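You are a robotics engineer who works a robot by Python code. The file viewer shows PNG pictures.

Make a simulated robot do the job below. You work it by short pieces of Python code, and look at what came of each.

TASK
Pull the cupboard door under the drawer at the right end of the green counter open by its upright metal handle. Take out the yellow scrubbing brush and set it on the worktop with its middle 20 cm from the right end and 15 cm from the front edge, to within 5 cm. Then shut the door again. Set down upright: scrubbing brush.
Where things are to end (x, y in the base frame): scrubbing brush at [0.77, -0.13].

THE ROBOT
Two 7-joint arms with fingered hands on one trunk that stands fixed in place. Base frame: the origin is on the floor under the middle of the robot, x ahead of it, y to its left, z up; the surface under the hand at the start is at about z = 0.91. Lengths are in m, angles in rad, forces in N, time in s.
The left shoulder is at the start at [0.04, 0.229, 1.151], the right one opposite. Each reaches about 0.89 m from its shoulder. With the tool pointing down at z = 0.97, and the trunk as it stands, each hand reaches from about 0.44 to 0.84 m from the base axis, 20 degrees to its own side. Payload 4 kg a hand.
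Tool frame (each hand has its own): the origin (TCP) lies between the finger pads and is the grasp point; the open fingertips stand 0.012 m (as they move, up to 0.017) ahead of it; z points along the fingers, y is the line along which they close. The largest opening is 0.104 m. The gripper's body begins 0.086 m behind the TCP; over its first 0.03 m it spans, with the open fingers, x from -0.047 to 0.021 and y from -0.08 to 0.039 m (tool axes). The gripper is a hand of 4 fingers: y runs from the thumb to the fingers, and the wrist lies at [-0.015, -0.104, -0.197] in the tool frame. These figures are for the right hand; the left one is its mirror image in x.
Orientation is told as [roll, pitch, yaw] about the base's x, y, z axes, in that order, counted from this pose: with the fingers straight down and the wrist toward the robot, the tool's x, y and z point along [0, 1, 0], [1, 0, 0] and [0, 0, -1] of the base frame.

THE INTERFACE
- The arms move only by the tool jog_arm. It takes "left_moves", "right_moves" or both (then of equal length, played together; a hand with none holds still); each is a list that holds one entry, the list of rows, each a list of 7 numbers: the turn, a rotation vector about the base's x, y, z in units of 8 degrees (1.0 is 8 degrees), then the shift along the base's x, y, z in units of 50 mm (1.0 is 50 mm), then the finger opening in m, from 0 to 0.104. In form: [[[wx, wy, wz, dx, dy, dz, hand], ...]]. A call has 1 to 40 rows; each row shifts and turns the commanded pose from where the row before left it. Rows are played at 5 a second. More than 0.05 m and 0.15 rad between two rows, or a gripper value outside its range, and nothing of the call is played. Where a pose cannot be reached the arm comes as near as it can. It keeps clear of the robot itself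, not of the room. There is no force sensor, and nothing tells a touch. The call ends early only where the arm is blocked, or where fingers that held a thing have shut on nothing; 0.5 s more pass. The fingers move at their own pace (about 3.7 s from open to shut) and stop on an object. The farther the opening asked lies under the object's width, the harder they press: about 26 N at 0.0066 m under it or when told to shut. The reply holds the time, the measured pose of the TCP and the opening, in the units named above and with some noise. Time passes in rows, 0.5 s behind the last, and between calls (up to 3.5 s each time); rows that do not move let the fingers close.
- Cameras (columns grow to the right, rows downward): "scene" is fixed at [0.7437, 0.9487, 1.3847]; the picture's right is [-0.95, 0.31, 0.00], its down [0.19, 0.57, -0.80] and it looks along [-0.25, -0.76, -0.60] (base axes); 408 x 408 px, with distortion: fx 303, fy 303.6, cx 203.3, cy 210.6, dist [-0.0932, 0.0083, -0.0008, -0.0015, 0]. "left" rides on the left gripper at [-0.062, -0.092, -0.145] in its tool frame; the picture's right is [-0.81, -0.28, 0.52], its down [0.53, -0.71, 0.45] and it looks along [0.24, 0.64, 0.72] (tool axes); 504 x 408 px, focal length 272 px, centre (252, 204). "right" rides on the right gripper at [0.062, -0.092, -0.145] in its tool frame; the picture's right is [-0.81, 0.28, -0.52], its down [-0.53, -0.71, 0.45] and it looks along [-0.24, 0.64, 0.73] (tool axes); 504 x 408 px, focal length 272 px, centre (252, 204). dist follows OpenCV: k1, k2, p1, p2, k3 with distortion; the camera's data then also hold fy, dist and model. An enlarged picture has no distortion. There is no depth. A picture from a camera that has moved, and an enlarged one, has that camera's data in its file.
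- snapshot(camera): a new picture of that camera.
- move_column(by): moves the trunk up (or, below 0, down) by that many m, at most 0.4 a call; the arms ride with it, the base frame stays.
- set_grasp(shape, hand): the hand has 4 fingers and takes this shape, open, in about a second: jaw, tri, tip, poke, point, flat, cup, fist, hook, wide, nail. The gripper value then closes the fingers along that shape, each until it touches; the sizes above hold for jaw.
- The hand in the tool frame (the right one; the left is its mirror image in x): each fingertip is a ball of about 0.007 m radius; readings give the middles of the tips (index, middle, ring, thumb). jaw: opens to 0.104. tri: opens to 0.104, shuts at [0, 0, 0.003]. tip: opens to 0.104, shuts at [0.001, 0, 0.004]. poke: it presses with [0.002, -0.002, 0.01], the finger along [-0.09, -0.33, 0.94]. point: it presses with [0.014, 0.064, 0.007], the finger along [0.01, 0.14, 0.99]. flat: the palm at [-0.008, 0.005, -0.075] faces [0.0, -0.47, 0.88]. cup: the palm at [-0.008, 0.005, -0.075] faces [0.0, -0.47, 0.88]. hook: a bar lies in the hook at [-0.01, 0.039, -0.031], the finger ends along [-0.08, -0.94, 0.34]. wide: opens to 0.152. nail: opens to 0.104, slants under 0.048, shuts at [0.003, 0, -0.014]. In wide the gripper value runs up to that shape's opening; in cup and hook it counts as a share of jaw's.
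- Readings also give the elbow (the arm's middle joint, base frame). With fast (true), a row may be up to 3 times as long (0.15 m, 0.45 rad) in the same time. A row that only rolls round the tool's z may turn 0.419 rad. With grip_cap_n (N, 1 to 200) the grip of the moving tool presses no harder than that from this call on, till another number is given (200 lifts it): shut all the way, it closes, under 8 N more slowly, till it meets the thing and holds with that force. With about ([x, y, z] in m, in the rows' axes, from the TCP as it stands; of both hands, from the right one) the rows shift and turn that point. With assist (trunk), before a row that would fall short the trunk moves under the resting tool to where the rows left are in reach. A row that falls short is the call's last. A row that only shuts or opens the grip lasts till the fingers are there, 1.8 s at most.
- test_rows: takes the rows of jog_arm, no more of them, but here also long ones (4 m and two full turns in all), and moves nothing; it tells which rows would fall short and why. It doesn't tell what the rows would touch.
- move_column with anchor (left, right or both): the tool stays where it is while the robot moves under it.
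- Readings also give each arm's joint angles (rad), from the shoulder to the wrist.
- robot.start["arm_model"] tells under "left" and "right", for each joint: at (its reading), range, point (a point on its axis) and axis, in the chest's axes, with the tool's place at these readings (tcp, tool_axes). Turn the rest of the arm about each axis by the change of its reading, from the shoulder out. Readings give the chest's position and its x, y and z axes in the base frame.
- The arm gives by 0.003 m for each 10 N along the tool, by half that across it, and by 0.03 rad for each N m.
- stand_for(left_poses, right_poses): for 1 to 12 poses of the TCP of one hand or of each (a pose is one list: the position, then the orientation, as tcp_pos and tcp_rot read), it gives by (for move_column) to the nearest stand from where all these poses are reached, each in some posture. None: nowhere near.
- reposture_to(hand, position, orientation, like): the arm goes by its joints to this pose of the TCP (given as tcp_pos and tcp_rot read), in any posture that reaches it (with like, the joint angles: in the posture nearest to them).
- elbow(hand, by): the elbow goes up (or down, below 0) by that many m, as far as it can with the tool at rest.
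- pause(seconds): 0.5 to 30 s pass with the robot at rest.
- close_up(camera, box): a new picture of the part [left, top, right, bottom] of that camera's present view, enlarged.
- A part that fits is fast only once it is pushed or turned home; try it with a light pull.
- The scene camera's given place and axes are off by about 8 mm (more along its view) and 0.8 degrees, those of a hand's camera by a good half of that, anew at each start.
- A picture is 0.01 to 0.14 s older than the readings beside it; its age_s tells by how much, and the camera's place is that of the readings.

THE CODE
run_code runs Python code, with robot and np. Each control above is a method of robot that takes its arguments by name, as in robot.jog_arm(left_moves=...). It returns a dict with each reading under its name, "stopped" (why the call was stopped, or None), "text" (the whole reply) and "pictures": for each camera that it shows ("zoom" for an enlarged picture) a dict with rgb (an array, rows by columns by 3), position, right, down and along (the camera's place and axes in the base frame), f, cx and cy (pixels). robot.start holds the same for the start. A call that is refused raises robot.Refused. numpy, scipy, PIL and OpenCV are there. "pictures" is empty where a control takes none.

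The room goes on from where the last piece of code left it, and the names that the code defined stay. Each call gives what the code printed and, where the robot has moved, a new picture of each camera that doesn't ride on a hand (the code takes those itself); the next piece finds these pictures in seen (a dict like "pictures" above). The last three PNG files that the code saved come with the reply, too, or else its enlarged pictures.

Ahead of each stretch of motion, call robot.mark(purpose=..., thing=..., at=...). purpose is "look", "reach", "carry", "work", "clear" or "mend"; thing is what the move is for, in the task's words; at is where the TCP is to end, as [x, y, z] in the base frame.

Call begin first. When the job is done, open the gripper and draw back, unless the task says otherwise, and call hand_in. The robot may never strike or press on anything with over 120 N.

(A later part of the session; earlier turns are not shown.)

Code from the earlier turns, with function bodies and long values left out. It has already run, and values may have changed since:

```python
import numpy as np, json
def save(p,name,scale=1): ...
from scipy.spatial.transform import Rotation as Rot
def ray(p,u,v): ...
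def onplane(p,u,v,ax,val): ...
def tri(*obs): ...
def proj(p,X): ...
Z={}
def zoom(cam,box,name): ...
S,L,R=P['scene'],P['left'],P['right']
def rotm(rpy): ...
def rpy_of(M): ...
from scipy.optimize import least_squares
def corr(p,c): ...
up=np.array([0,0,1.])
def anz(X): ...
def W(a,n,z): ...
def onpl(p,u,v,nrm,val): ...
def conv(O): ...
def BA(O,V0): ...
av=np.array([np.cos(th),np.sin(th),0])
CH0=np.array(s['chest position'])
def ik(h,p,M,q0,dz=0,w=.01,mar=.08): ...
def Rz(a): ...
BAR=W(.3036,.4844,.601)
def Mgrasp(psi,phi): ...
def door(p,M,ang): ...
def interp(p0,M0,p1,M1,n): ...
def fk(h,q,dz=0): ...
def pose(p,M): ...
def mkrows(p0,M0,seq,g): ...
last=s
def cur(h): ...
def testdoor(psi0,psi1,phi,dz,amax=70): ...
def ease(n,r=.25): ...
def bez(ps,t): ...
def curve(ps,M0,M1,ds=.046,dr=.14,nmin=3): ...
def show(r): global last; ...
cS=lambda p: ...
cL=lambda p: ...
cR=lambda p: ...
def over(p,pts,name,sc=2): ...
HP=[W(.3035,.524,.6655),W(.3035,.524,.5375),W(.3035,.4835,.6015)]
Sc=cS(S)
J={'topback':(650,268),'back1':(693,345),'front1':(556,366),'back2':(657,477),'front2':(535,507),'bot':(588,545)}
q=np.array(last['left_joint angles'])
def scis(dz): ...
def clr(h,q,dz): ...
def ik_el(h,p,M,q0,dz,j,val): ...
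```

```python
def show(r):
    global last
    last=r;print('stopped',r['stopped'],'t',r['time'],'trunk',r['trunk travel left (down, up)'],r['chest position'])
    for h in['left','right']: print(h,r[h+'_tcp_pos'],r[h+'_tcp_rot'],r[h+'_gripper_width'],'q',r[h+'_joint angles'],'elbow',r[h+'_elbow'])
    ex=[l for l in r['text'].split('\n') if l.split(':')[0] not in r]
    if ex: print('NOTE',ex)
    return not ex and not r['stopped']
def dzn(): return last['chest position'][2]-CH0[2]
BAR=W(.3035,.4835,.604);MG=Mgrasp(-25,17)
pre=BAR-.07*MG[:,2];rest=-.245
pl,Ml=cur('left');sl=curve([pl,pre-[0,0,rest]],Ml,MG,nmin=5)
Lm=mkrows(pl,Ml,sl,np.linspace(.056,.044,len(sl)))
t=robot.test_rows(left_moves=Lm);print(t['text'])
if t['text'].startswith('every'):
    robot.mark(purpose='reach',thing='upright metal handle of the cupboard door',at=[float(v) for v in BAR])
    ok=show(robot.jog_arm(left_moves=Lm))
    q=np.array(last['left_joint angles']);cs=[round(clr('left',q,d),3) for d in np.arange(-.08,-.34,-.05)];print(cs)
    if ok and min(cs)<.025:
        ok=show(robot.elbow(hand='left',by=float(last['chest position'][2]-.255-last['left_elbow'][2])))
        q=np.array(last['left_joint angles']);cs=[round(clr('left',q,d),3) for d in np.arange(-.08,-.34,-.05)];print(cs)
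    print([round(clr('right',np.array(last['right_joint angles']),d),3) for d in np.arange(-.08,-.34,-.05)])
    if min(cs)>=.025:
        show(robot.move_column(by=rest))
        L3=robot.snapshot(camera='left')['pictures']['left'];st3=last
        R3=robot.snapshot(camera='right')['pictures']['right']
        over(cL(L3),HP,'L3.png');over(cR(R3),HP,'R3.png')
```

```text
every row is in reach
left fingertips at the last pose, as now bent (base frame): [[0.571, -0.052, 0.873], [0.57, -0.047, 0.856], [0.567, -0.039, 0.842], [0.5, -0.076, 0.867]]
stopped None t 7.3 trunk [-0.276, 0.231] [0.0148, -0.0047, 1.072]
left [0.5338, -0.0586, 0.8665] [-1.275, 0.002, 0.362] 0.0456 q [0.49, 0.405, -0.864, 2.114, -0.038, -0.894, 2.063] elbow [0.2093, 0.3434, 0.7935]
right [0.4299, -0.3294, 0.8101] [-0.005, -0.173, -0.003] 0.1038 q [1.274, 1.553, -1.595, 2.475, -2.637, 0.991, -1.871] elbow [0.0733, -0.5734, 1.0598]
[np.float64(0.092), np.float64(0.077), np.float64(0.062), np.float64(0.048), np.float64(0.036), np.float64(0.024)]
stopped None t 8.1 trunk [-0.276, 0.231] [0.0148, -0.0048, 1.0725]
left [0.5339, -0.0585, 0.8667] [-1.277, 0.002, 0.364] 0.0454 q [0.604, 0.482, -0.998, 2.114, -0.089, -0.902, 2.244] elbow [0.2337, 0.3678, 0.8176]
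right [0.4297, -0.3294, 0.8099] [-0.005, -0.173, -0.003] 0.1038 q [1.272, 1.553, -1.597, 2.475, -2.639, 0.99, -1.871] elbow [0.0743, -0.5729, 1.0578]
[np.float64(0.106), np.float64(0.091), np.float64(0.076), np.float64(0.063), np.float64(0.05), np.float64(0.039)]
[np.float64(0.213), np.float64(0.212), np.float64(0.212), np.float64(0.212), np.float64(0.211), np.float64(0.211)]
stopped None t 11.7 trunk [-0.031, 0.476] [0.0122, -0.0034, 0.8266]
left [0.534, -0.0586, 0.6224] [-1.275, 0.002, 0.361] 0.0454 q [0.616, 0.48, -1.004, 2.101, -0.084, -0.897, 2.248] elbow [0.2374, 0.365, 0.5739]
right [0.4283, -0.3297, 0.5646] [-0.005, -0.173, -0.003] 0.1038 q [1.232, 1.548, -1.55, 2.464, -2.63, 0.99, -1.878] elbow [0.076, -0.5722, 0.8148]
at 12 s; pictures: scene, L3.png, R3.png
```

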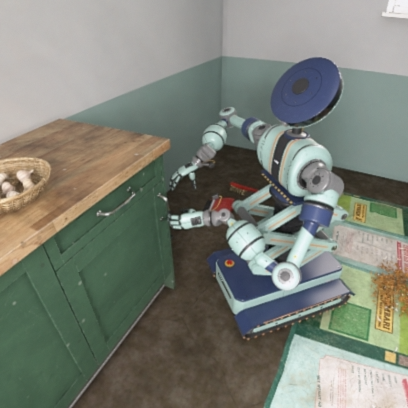

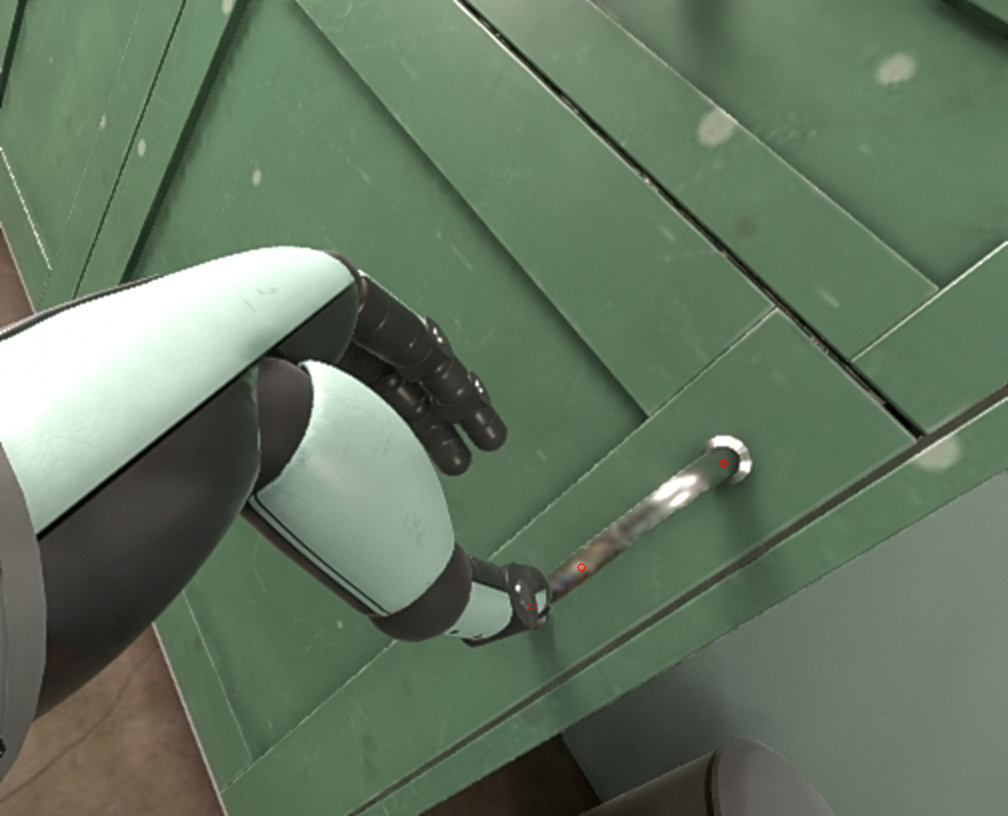

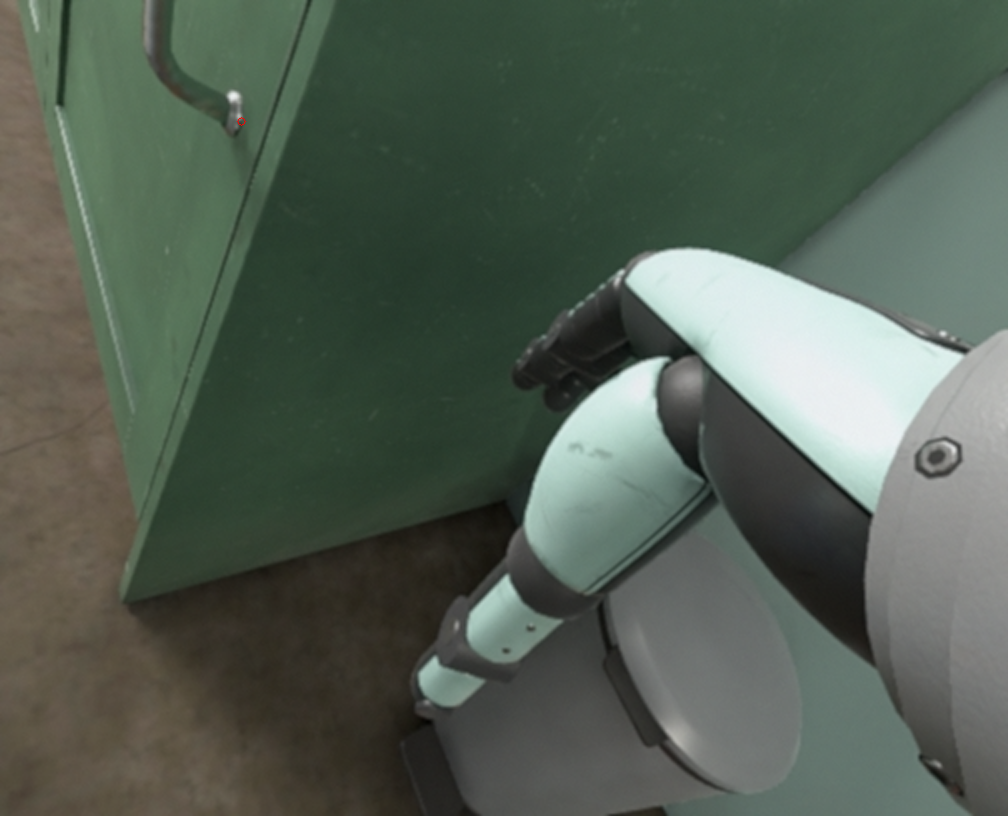

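```python
BAR=W(.304,.483,.607);DEP=.006
def hpose(a,amax=60,psi1=5,psi0=-25,phi=17):
    f=np.clip((a-12)/(amax-12),0,1)
    M=Mgrasp(psi0+(psi1-psi0)*f,phi);return door(BAR+DEP*M[:,2],M,a)
pl,Ml=cur('left');g0=hpose(0)
sl=curve([pl,g0[0]],Ml,g0[1],ds=.02)
res={}
for amax,psi1 in[(55,-25),(55,-10),(60,-5),(60,5)]:
    t=robot.test_rows(left_moves=mkrows(pl,Ml,sl+[hpose(a,amax,psi1) for a in np.linspace(0,amax,25)[1:]],.044));print(amax,psi1,t['text']);res[amax,psi1]=t['text'].startswith('every')
if res[60,5] or res[60,-5]:
    robot.mark(purpose='reach',thing='upright metal handle of the cupboard door',at=[float(v) for v in g0[0]])
    show(robot.jog_arm(left_moves=mkrows(pl,Ml,sl,np.linspace(.044,.036,len(sl)))))
    L4=robot.snapshot(camera='left')['pictures']['left'];over(cL(L4),HP,'L4.png')
    zoom('scene',[140,170,208,238],'sc');save(Z['sc'],'sc.png',2)
```

```text
55 -25 every row is in reach
left fingertips at the last pose, as now bent (base frame): [[0.46, 0.351, 0.61], [0.462, 0.355, 0.593], [0.466, 0.362, 0.579], [0.412, 0.387, 0.604]]
55 -10 every row is in reach
left fingertips at the last pose, as now bent (base frame): [[0.466, 0.356, 0.61], [0.466, 0.361, 0.593], [0.469, 0.369, 0.579], [0.41, 0.378, 0.604]]
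60 -5 every row is in reach
left fingertips at the last pose, as now bent (base frame): [[0.479, 0.402, 0.61], [0.48, 0.407, 0.593], [0.483, 0.415, 0.579], [0.424, 0.425, 0.604]]
60 5 every row is in reach
left fingertips at the last pose, as now bent (base frame): [[0.483, 0.407, 0.61], [0.483, 0.412, 0.593], [0.484, 0.42, 0.579], [0.424, 0.419, 0.604]]
stopped None t 13.1 trunk [-0.031, 0.476] [0.0122, -0.0034, 0.8269]
left [0.5598, -0.1252, 0.6059] [-1.273, 0.002, 0.361] 0.0377 q [0.653, 0.279, -1.047, 1.888, -0.162, -0.873, 2.246] elbow [0.2567, 0.2967, 0.5657]
right [0.4297, -0.3293, 0.5634] [-0.005, -0.173, -0.003] 0.1038 q [1.23, 1.548, -1.552, 2.464, -2.634, 0.988, -1.876] elbow [0.076, -0.5722, 0.8148]
sc (408, 408, 3) {'position': array([0.7437, 0.9487, 1.3847]), 'right': array([-0.9499,  0.3126,  0.    ]), 'down': array([ 0.1882,  0.572 , -0.7984]), 'along': array([-0.2496, -0.7584, -0.6021]), 'f': 1811.5, 'cx': 379.9, 'cy': 243.3, 'age_s': 0.106}
at 13 s; pictures: scene, L4.png, sc.png
```

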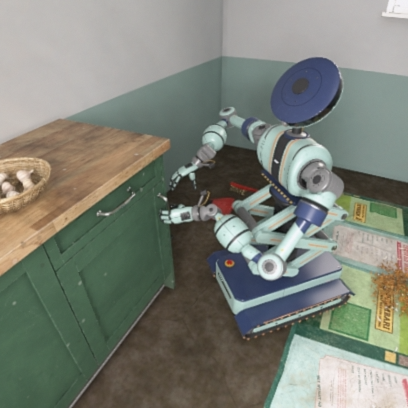

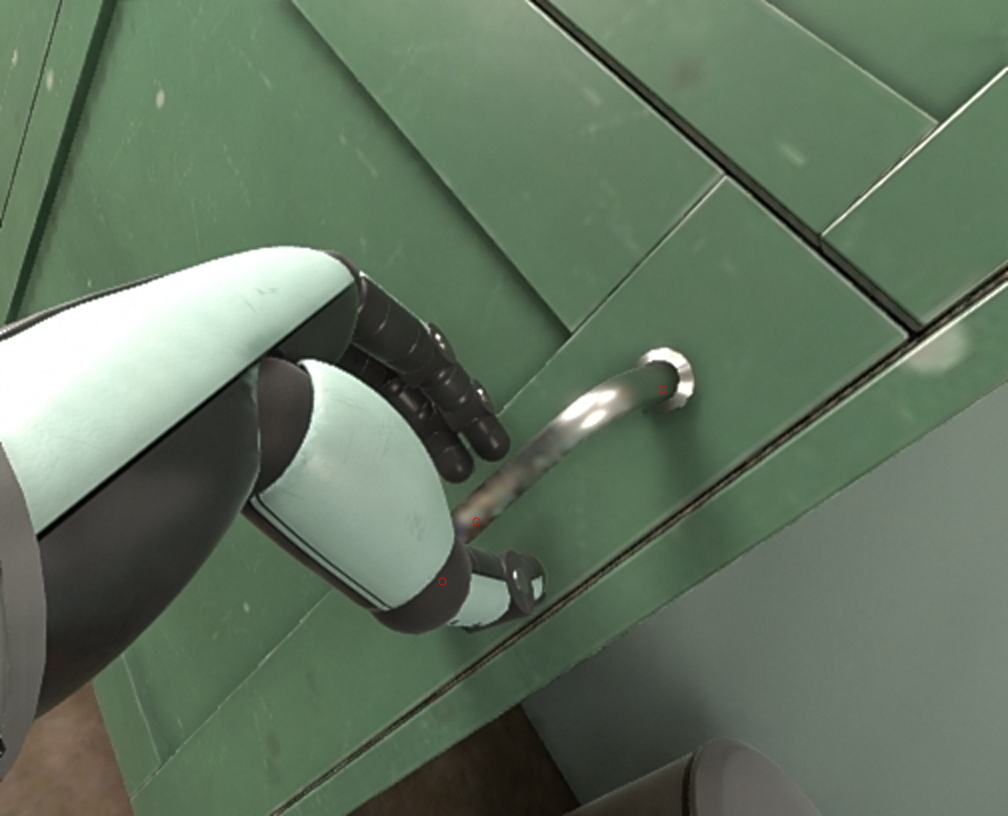

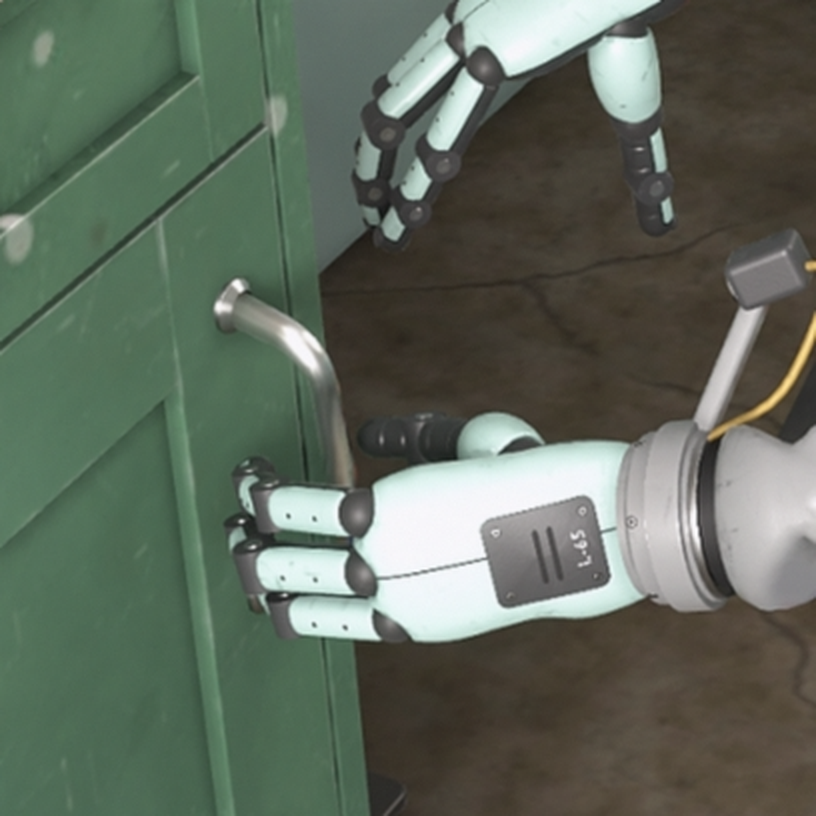

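```python
show(robot.jog_arm(left_moves=[[[0,0,0,0,0,0,0.0]]]));print(last['left_fingertips'])
L5=robot.snapshot(camera='left')['pictures']['left'];over(cL(L5),HP,'L5.png');st5=last
zoom('scene',[140,170,208,238],'sc');save(Z['sc'],'sc.png',2)
zoom('left',[190,200,330,313],'lz');save(Z['lz'],'lz.png',2)
```

```text
stopped None t 15.4 trunk [-0.031, 0.476] [0.012, -0.0036, 0.8269]
left [0.5582, -0.1258, 0.6052] [-1.274, -0.004, 0.361] 0.0018 q [0.651, 0.276, -1.051, 1.888, -0.169, -0.876, 2.244] elbow [0.2548, 0.2953, 0.5666]
right [0.4297, -0.3294, 0.5633] [-0.005, -0.173, -0.003] 0.1038 q [1.23, 1.548, -1.552, 2.464, -2.635, 0.988, -1.876] elbow [0.076, -0.5722, 0.8148]
[[-0.005, 0.0022, 0.0018], [0.0117, 0.0042, 0.0038], [0.0282, 0.0086, -0.0004], [-0.0007, -0.0088, 0.002]]
sc (408, 408, 3) {'position': array([0.7437, 0.9487, 1.3847]), 'right': array([-0.9499,  0.3126,  0.    ]), 'down': array([ 0.1882,  0.572 , -0.7984]), 'along': array([-0.2496, -0.7584, -0.6021]), 'f': 1811.5, 'cx': 379.9, 'cy': 243.3, 'age_s': 0.081}
lz (408, 504, 3) {'position': array([ 0.431 , -0.0469,  0.7081]), 'right': array([-0.0005, -0.7829,  0.6221]), 'down': array([-0.5668, -0.5123, -0.6452]), 'along': array([ 0.8239, -0.3529, -0.4434]), 'f': 978.0, 'cx': 223.2, 'cy': 15.0, 'age_s': 0.049}
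at 15 s; pictures: scene, L5.png, sc.png, lz.png
```

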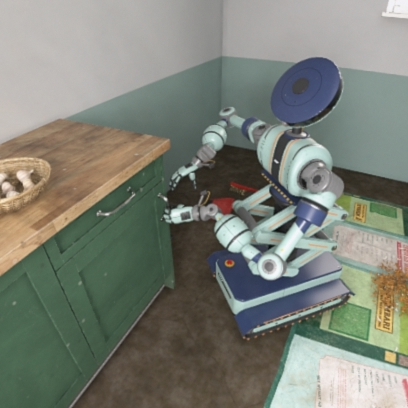

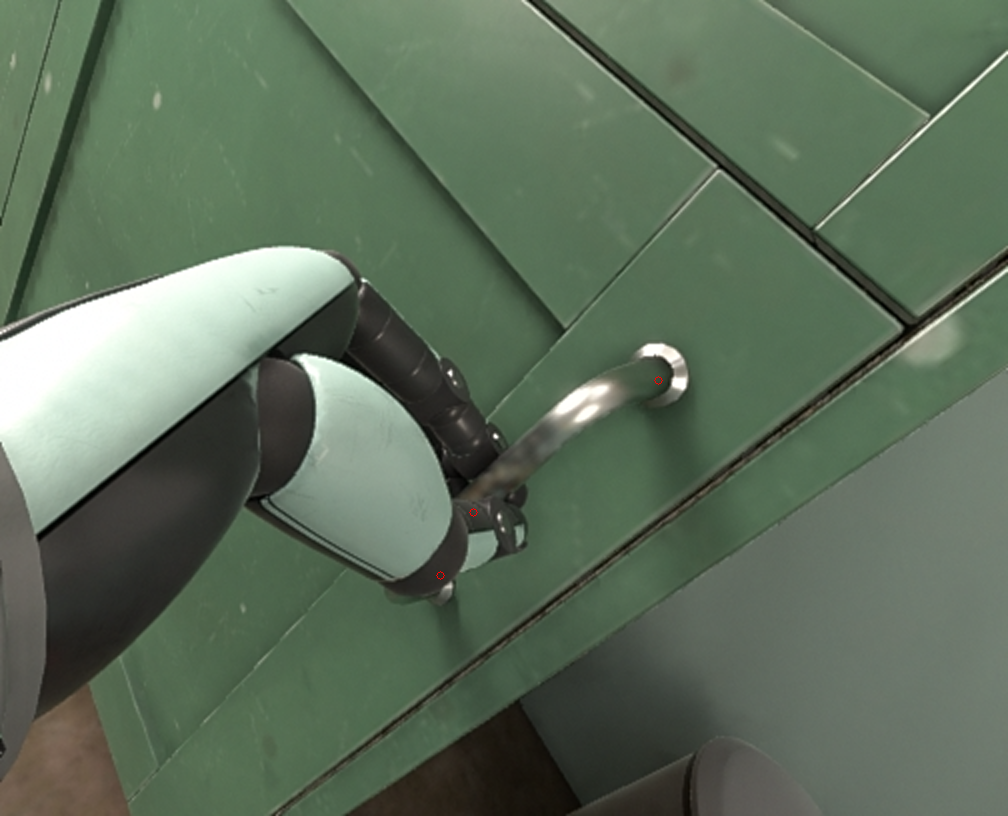

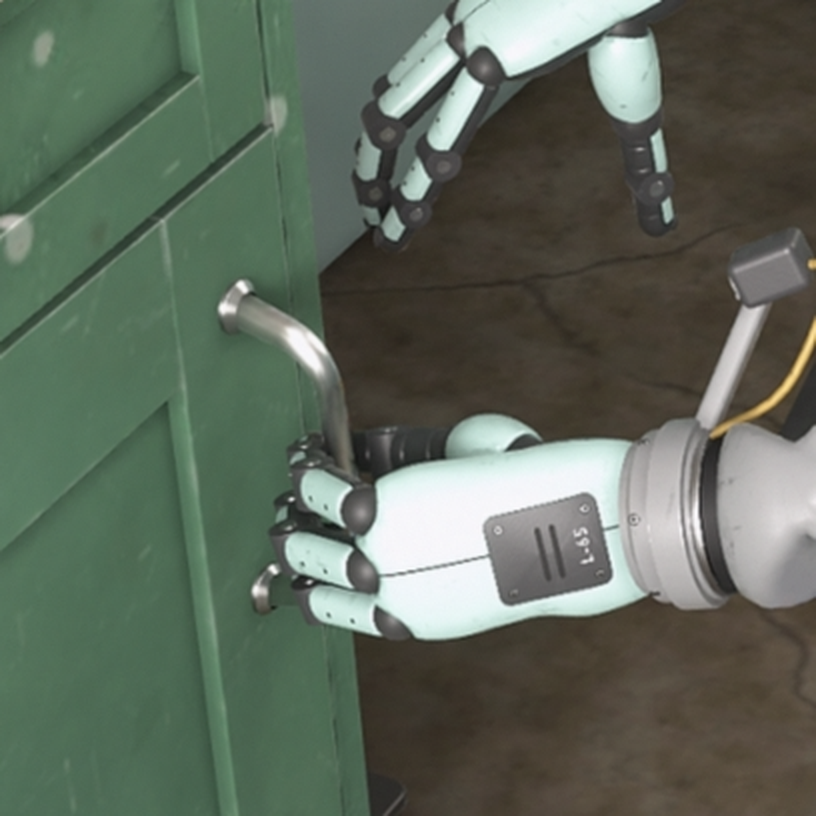

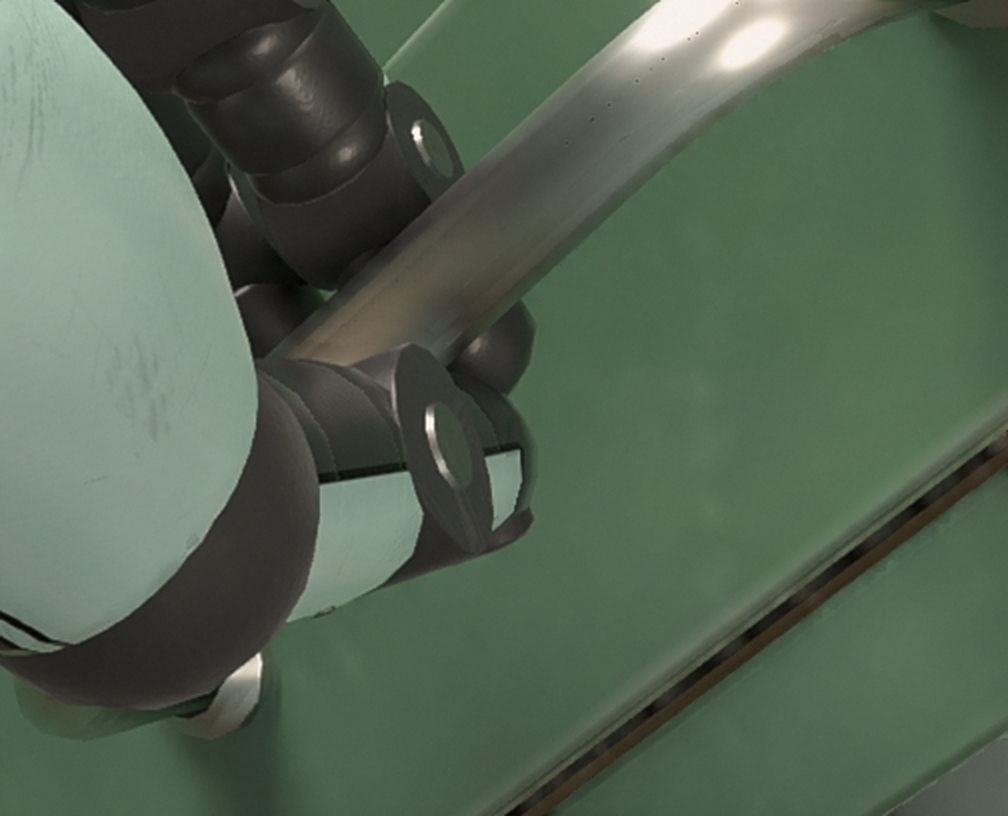

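```python
HINGE=W(.853,.527,0)
AMAX,PSI1=58,-10
angs=AMAX*ease(30,.3)
seq=[hpose(a,AMAX,PSI1) for a in angs];g0=hpose(0,AMAX,PSI1)
Lm=mkrows(*g0,seq,0.0)
t=robot.test_rows(left_moves=Lm);print(t['text'],seq[-1][0])
if t['text'].startswith('every'):
    robot.mark(purpose='work',thing='cupboard door, pulled open by its handle',at=[float(v) for v in seq[-1][0]])
    show(robot.jog_arm(left_moves=Lm));print(last['left_fingertips'],rpy_of(seq[-1][1]))
    L6=robot.snapshot(camera='left')['pictures']['left'];over(cL(L6),[door(p,np.eye(3),AMAX)[0] for p in HP],'L6.png');st6=last
    zoom('scene',[50,150,230,330],'sc');save(Z['sc'],'sc.png',2)
    R6=robot.snapshot(camera='right')['pictures']['right'];save(R6,'R6.png',2)
```

```text
every row is in reach
left fingertips at the last pose, as now bent (base frame): [[0.444, 0.393, 0.61], [0.448, 0.396, 0.593], [0.455, 0.401, 0.578], [0.435, 0.398, 0.605]] [0.4442 0.3965 0.6052]
stopped None t 21.7 trunk [-0.031, 0.476] [0.0122, -0.0032, 0.8265]
left [0.4427, 0.3964, 0.6051] [-1.275, 0.003, -0.387] 0.0002 q [1.126, 1.375, -1.56, 1.292, -0.098, 1.304, 2.559] elbow [0.1276, 0.562, 0.7856]
right [0.4298, -0.3292, 0.5633] [-0.005, -0.173, -0.003] 0.1038 q [1.23, 1.548, -1.552, 2.464, -2.634, 0.988, -1.876] elbow [0.076, -0.5722, 0.8148]
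[[-0.0055, 0.0019, 0.003], [0.0103, -0.0016, 0.0025], [0.0268, 0.0031, -0.0023], [0.0011, -0.0027, 0.0011]] [-1.2741  0.     -0.3904]
sc (408, 408, 3) {'position': array([0.7437, 0.9487, 1.3847]), 'right': array([-0.9499,  0.3126,  0.    ]), 'down': array([ 0.1882,  0.572 , -0.7984]), 'along': array([-0.2496, -0.7584, -0.6021]), 'f': 662.9, 'cx': 348.3, 'cy': 136.0, 'age_s': 0.07}
at 22 s; pictures: scene, L6.png, sc.png, R6.png
```

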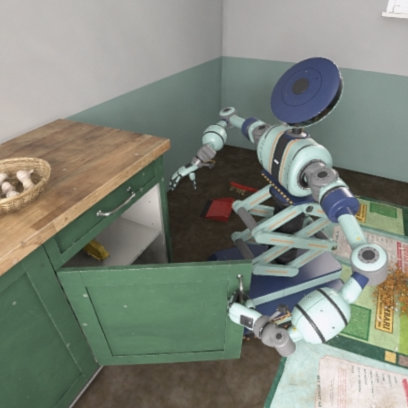

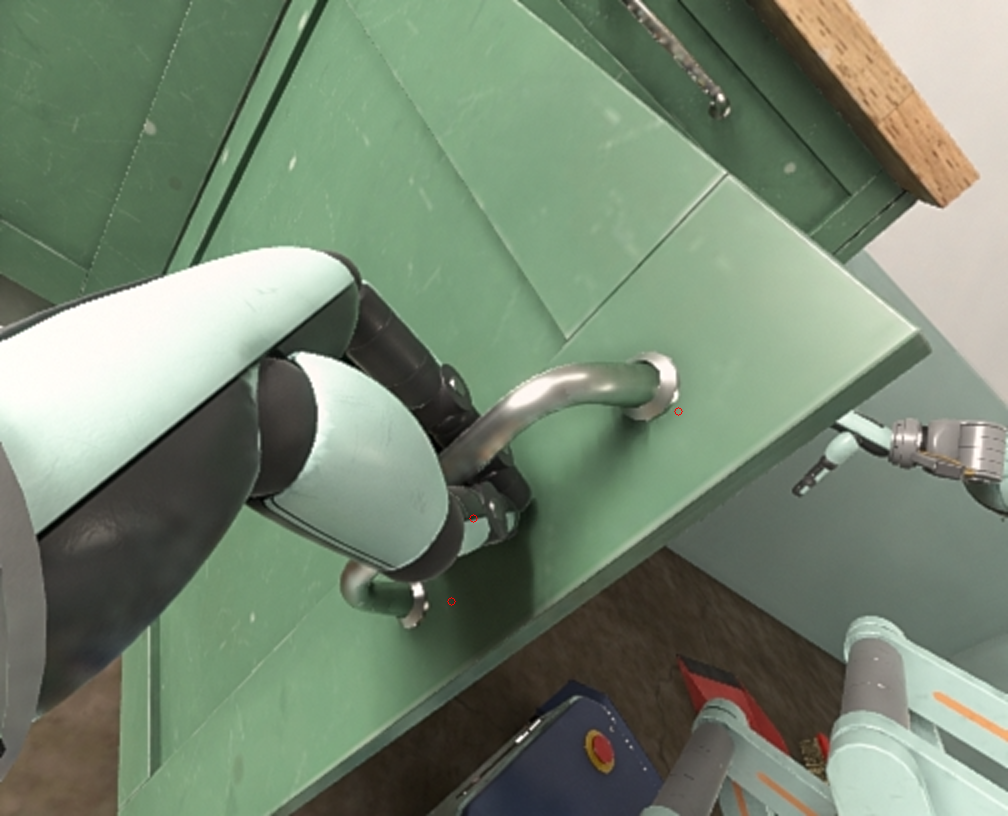

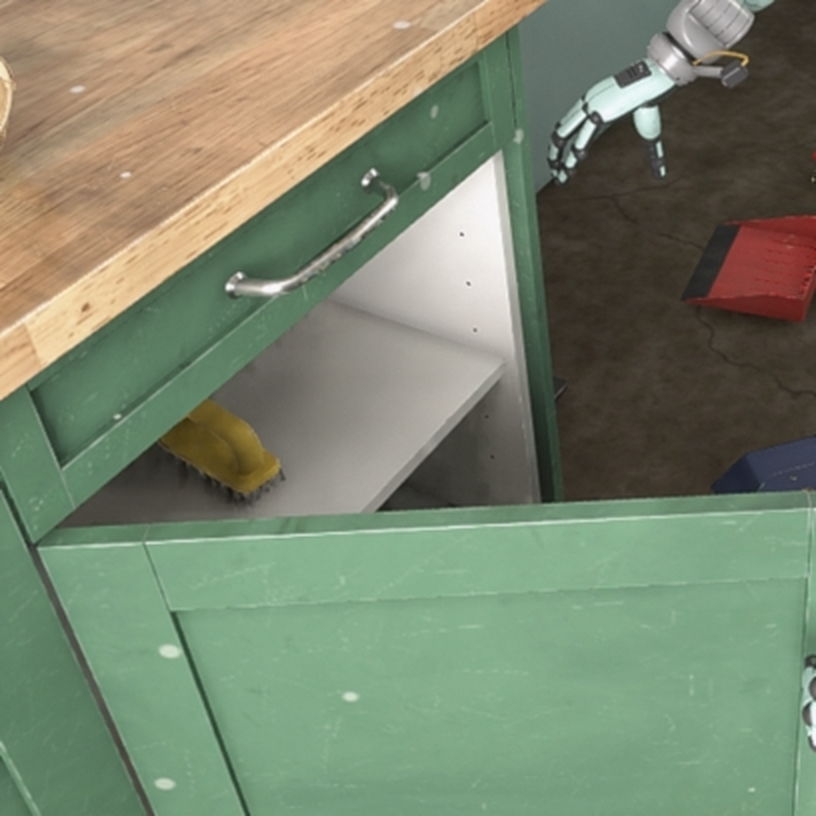

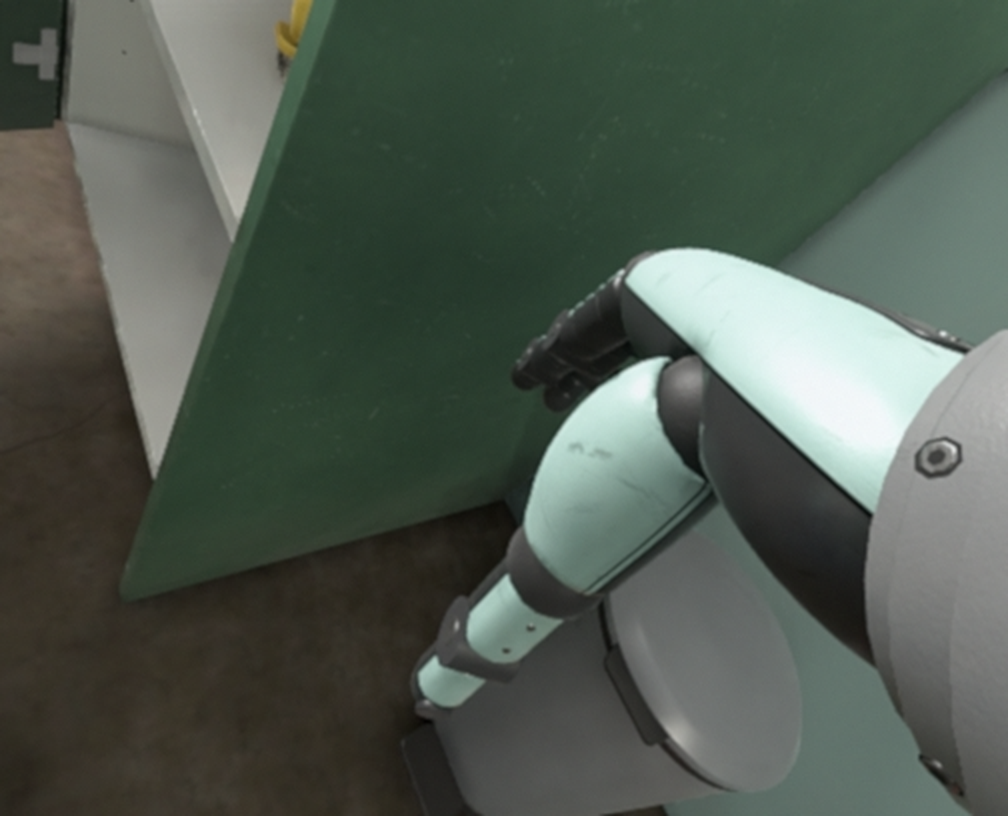

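```python
ZS6=Z['sc']
zoom('scene',[63,216,131,284],'b1');save(Z['b1'],'b1.png',2)
zoom('right',[100,0,184,68],'b2');save(Z['b2'],'b2.png',2)
print('shelf corner',anz(onpl(cS(ZS6),504/2,360/2,av,.288)))
for z in[.40,.42,.44]: print(z,[anz(onplane(cR(R6),u/2,v/2,2,z)) for u,v in[(150,0),(238,222)]],anz(onplane(cS(ZS6),362/2,512/2,2,z)))
```

```text
b1 (408, 408, 3) {'position': array([0.7437, 0.9487, 1.3847]), 'right': array([-0.9499,  0.3126,  0.    ]), 'down': array([ 0.1882,  0.572 , -0.7984]), 'along': array([-0.2496, -0.7584, -0.6021]), 'f': 1739.1, 'cx': 824.8, 'cy': -27.5, 'age_s': 0.07}
b2 (408, 504, 3) {'position': array([ 0.3138, -0.2671,  0.69  ]), 'right': array([ 0.179 , -0.8097,  0.5589]), 'down': array([-0.6262, -0.5319, -0.5701]), 'along': array([ 0.7589, -0.248 , -0.6022]), 'f': 1630.0, 'cx': 912.0, 'cy': 1224.0, 'age_s': 0.031}
shelf corner [0.288  0.5571 0.4427]
0.4 [array([0.7154, 0.5828, 0.4   ]), array([0.3964, 0.5818, 0.4   ])] [0.5104 0.5864 0.4   ]
0.42 [array([0.6684, 0.571 , 0.42  ]), array([0.3713, 0.5701, 0.42  ])] [0.5244 0.5718 0.42  ]
0.44 [array([0.6214, 0.5593, 0.44  ]), array([0.3461, 0.5585, 0.44  ])] [0.5383 0.5572 0.44  ]
at 22 s; pictures: b1.png, b2.png
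```

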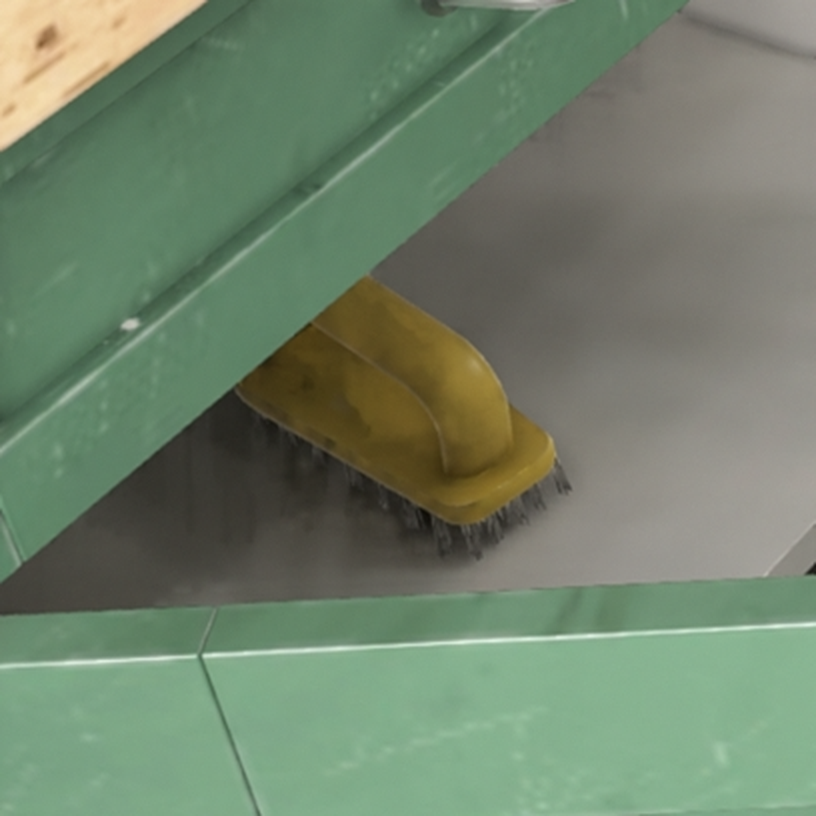

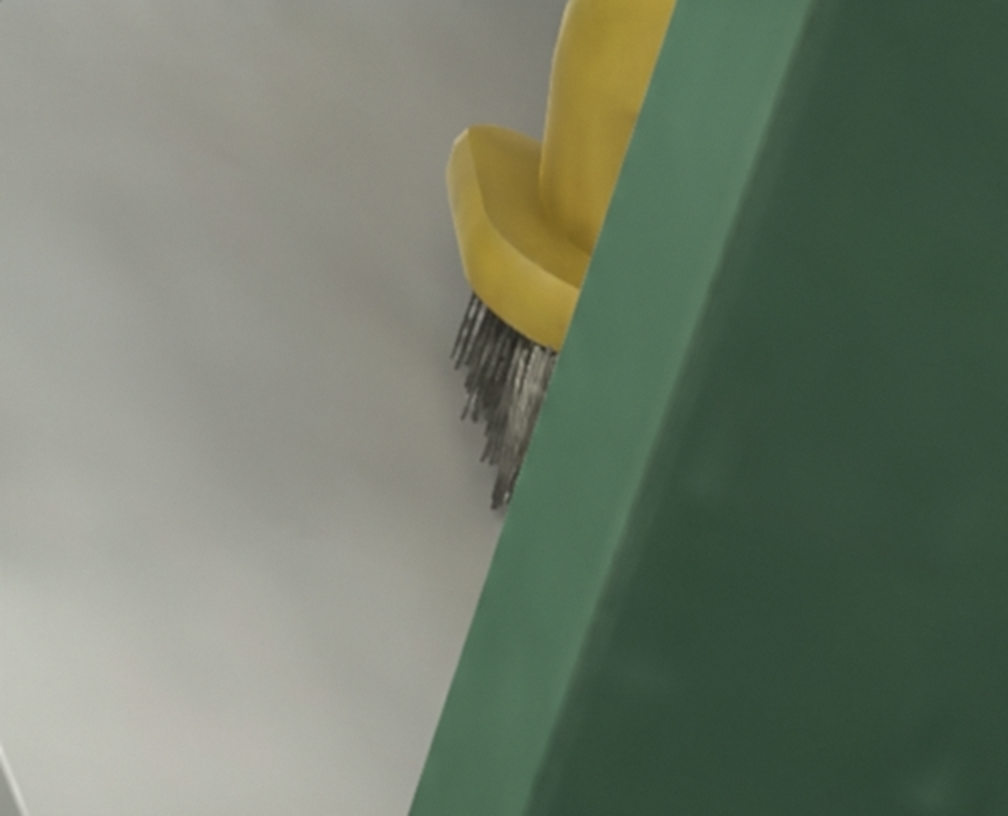

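```python
B1,B2=cS(Z['b1']),cR(Z['b2'])
for nm,a,b in[('bristle FR',(569,490),(495,510)),('bristle FL',(477,558),(452,362)),('plate top FL',(455,503),(470,128)),('plate top FR',(548,437),(500,235))]:
    X,e=tri((B1,a[0]/2,a[1]/2),(B2,b[0]/2,b[1]/2));print(nm,X,anz(X),e)
for z in[.47,.48]:
    print(z,[anz(onplane(B1,u/2,v/2,2,z)) for u,v in[(447,521),(350,466),(245,402),(236,388)]])
print([anz(onplane(B1,u/2,v/2,2,.44)) for u,v in[(444,556),(385,512),(262,432)]])
for z in[.51,.52,.53]:
    print(z,[anz(onplane(B1,u/2,v/2,2,z)) for u,v in[(312,322),(400,380),(372,277),(460,338)]])
```

```text
bristle FR [ 0.8421 -0.0659  0.4464] [0.5417 0.6481 0.4464] [0.00010668322720690885, 0.00010668322720695768]
bristle FL [ 0.8765 -0.0401  0.4465] [0.5843 0.6546 0.4465] [0.0001746900408807558, 0.00017469004088090602]
plate top FL [ 0.877  -0.0335  0.4797] [0.5893 0.6504 0.4797] [0.0017871248790142004, 0.0017871248790140108]
plate top FR [ 0.8429 -0.0555  0.4824] [0.5497 0.6413 0.4824] [0.0013040010546460463, 0.0013040010546460645]
0.47 [array([0.5902, 0.6575, 0.47  ]), array([0.5843, 0.7091, 0.47  ]), array([0.576 , 0.7689, 0.47  ]), array([0.5718, 0.7776, 0.47  ])]
0.48 [array([0.5968, 0.6489, 0.48  ]), array([0.5911, 0.6999, 0.48  ]), array([0.5828, 0.759 , 0.48  ]), array([0.5786, 0.7676, 0.48  ])]
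[array([0.5845, 0.672 , 0.44  ]), array([0.5769, 0.7076, 0.44  ]), array([0.5652, 0.7804, 0.44  ])]
0.51 [array([0.5603, 0.7385, 0.51  ]), array([0.5697, 0.6873, 0.51  ]), array([0.5313, 0.7362, 0.51  ]), array([0.5427, 0.6832, 0.51  ])]
0.52 [array([0.5675, 0.7285, 0.52  ]), array([0.5769, 0.678 , 0.52  ]), array([0.5389, 0.7263, 0.52  ]), array([0.5502, 0.6739, 0.52  ])]
0.53 [array([0.5748, 0.7186, 0.53  ]), array([0.584 , 0.6686, 0.53  ]), array([0.5466, 0.7164, 0.53  ]), array([0.5577, 0.6646, 0.53  ])]
at 22 s; pictures: none, as the robot has not moved
```

```python
zoom('scene',[222,270,362,380],'fa');save(Z['fa'],'fa.png',2)
zoom('scene',[162,100,252,200],'ra')
ql=np.array(last['left_joint angles']);qr=np.array(last['right_joint angles'])
pL=fk('left',ql,dzn());pR=fk('right',qr,dzn());print(pL[0],pR[0],pR[2])
over(cS(Z['fa']),list(pL[2])+[pL[0]]+list(np.linspace(pL[2][4],pL[2][5],5)),'fa.png');over(cS(Z['ra']),list(pR[2])+[pR[0]]+list(np.linspace(pR[2][4],pR[2][5],5)),'ra.png')
for nm,pp in[('fa',pL),('ra',pR)]:
    X=(pp[2][4]+pp[2][5])/2;print(nm,'m per px(2x)',(X-S['position'])@S['along']/Z[nm]['f']/2)
SH=fk('right',qr,-.357)[2][1];print('shoulder',SH)
wt=np.array([.015,.104,.197]);wt/=np.linalg.norm(wt)
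def Mdir(az,el,roll):
    # wrist->TCP direction az/el; roll 0 = palm down, +90 = handshake
    d=np.array([np.cos(np.radians(az))*np.cos(np.radians(el)),np.sin(np.radians(az))*np.cos(np.radians(el)),np.sin(np.radians(el))])
    l=np.cross(up,d);l/=np.linalg.norm(l);xt=np.array([1.,0,0])-wt*wt[0];xt/=np.linalg.norm(xt)
    M=np.array([d,l,np.cross(d,l)]).T@np.array([wt,xt,np.cross(wt,xt)])
    return Rot.from_rotvec(d*np.radians(roll)).as_matrix()@M,d
for roll in[-90,-45,0,90]:
    M,d=Mdir(13,-19,roll);print(roll,M[:,0],M[:,1],M[:,2],[robot.stand_for(right_poses=[pose(SH+d*r,M)]).get('by') for r in[.86,.87,.875,.88,.885,.89,.895,.9,.91]])
```

```text
fa (408, 408, 3) {'position': array([0.7437, 0.9487, 1.3847]), 'right': array([-0.9499,  0.3126,  0.    ]), 'down': array([ 0.1882,  0.572 , -0.7984]), 'along': array([-0.2496, -0.7584, -0.6021]), 'f': 821.3, 'cx': -51.1, 'cy': -121.1, 'age_s': 0.07}
ra (408, 408, 3) {'position': array([0.7437, 0.9487, 1.3847]), 'right': array([-0.9499,  0.3126,  0.    ]), 'down': array([ 0.1882,  0.572 , -0.7984]), 'along': array([-0.2496, -0.7584, -0.6021]), 'f': 1218.6, 'cx': 188.2, 'cy': 450.3, 'age_s': 0.07}
[0.443  0.3975 0.6063] [ 0.4284 -0.3293  0.5629] [[ 0.0516 -0.1607  0.8245]
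 [ 0.0516 -0.2317  0.8242]
 [ 0.0539 -0.3351  0.8228]
 [ 0.0879 -0.5754  0.8099]
 [ 0.1687 -0.5137  0.7819]
 [ 0.2919 -0.3433  0.7396]
 [ 0.332  -0.3436  0.702 ]]
fa m per px(2x) 0.00047429113739785243
ra m per px(2x) 0.0006352726019528222
shoulder [ 0.0511 -0.2316  0.793 ]
-90 [-0.2546 -0.0588 -0.9653] [ 0.2402  0.963  -0.122 ] [ 0.9367 -0.2629 -0.2311] [None, None, None, None, None, None, None, None, None]
-45 [-0.3206  0.65   -0.6889] [0.4989 0.7342 0.4606] [ 0.8052 -0.196  -0.5597] [None, None, None, None, None, None, None, None, None]
0 [-0.1625  0.9865 -0.0219] [0.7167 0.1333 0.6845] [ 0.6781  0.0956 -0.7287] [None, None, None, None, None, None, None, None, None]
90 [0.3784 0.0874 0.9215] [ 0.6181 -0.7649 -0.1813] [ 0.689   0.6382 -0.3434] [None, None, None, None, None, None, None, None, None]
at 22 s; pictures: scene, fa.png, ra.png
```

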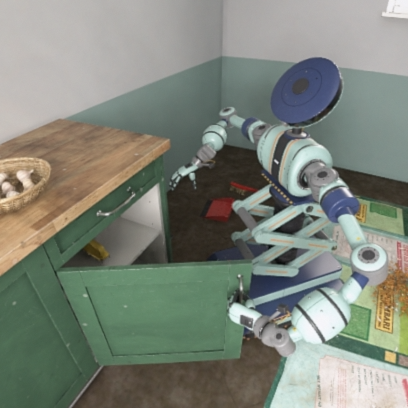

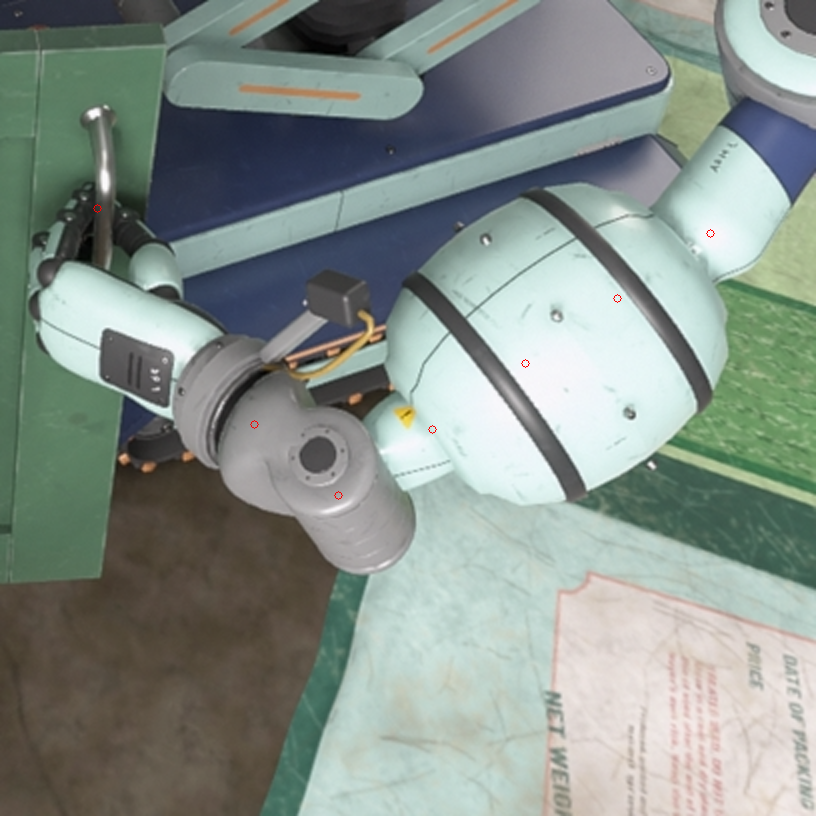

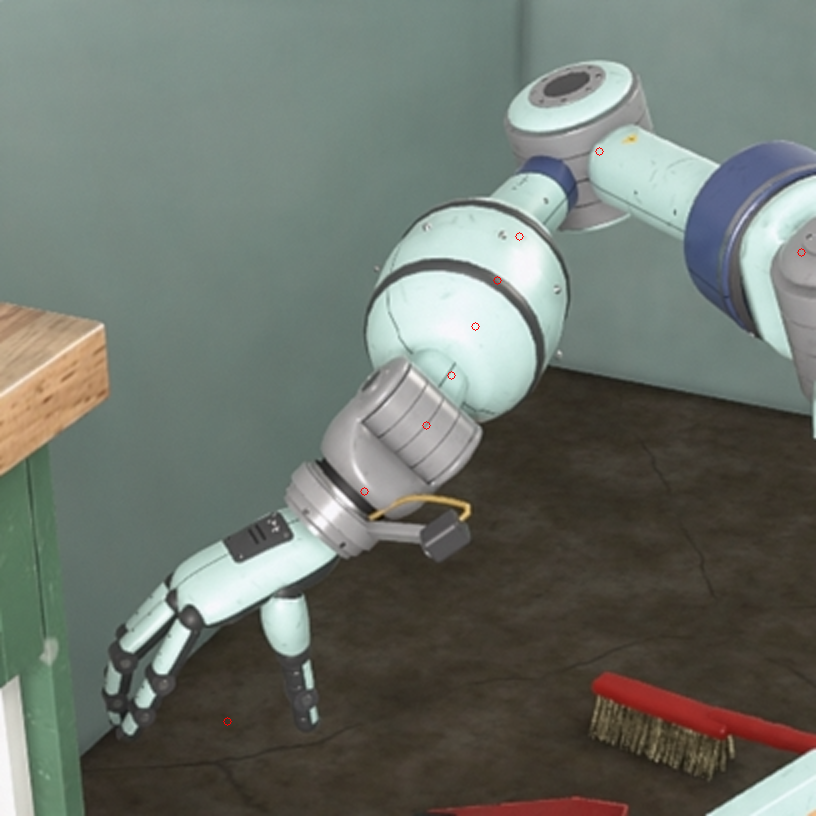

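```python
SHn=pR[2][1]
pr,Mr=cur('right')
for roll in[-90,-45,0,45,90]:
    M,d=Mdir(13,-19,roll);print(roll,[robot.stand_for(right_poses=[pose(SHn+d*r,M)]).get('by') for r in[.8,.84,.85,.86,.87,.875,.88,.885,.89]])
    M1,d1=Mdir(13,-25,roll)
    seq=interp(pr,Mr,np.array([.55,0,.6]),M1,12)+[(SHn+d*r,M) for r in[.7,.75,.8,.82,.84,.85,.86,.87,.875,.88,.885,.89,.895,.9]]
    print(robot.test_rows(right_moves=mkrows(pr,Mr,seq,.1))['text'].split('\n')[0])
```

```text
-90 [0.0, 0.0, None, None, None, None, None, None, None]
right hand would fall short: row 4, 5, 6, 7, 8, 9, 10, 11, 12, 13, 14, 15, 16, 17, 18, 19, 20, 21, 22, 23, 24, 25, 26 (row 4: joint 5 at its end (1 is at the shoulder); short by 0.02 m and 0.087 rad; no clear posture reaches the last pose from here; with assist the robot looks for a place from which the rows are in reach)
-45 [0.0, 0.0, None, None, None, None, None, None, None]
right hand would fall short: row 4, 5, 6, 7, 8, 9, 10, 11, 12, 13, 14, 15, 16, 17, 18, 19, 20, 21, 22, 23, 24, 25, 26 (row 4: joint 5 at its end (1 is at the shoulder); short by 0.011 m and 0.035 rad; no clear posture reaches the last pose from here; with assist the robot looks for a place from which the rows are in reach)
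0 [0.0, 0.0, None, None, None, None, None, None, None]
right hand would fall short: row 4, 5, 6, 7, 8, 9, 10, 11, 12, 13, 14, 15, 16, 17, 18, 19, 20, 21, 22, 23, 24, 25, 26 (row 4: joint 5 at its end (1 is at the shoulder); short by 0.005 m and 0.0 rad; no clear posture reaches the last pose from here; with assist the robot looks for a place from which the rows are in reach)
45 [0.0, 0.0, None, None, None, None, None, None, None]
right hand would fall short: row 6, 7, 8, 9, 10, 11, 12, 13, 14, 15, 16, 17, 18, 19, 23, 24, 25, 26 (row 6: joint 5 at its end (1 is at the shoulder); short by 0.03 m and 0.07 rad; no clear posture reaches the last pose from here; with assist the robot looks for a place from which the rows are in reach)
90 [0.0, 0.0, None, None, None, None, None, None, None]
right hand would fall short: row 8, 13, 14, 15, 23, 24, 25, 26 (row 8: joint 5 at its end (1 is at the shoulder); short by 0.024 m and 0.105 rad; no clear posture reaches the last pose from here; with assist the robot looks for a place from which the rows are in reach)
at 22 s; pictures: scene
```

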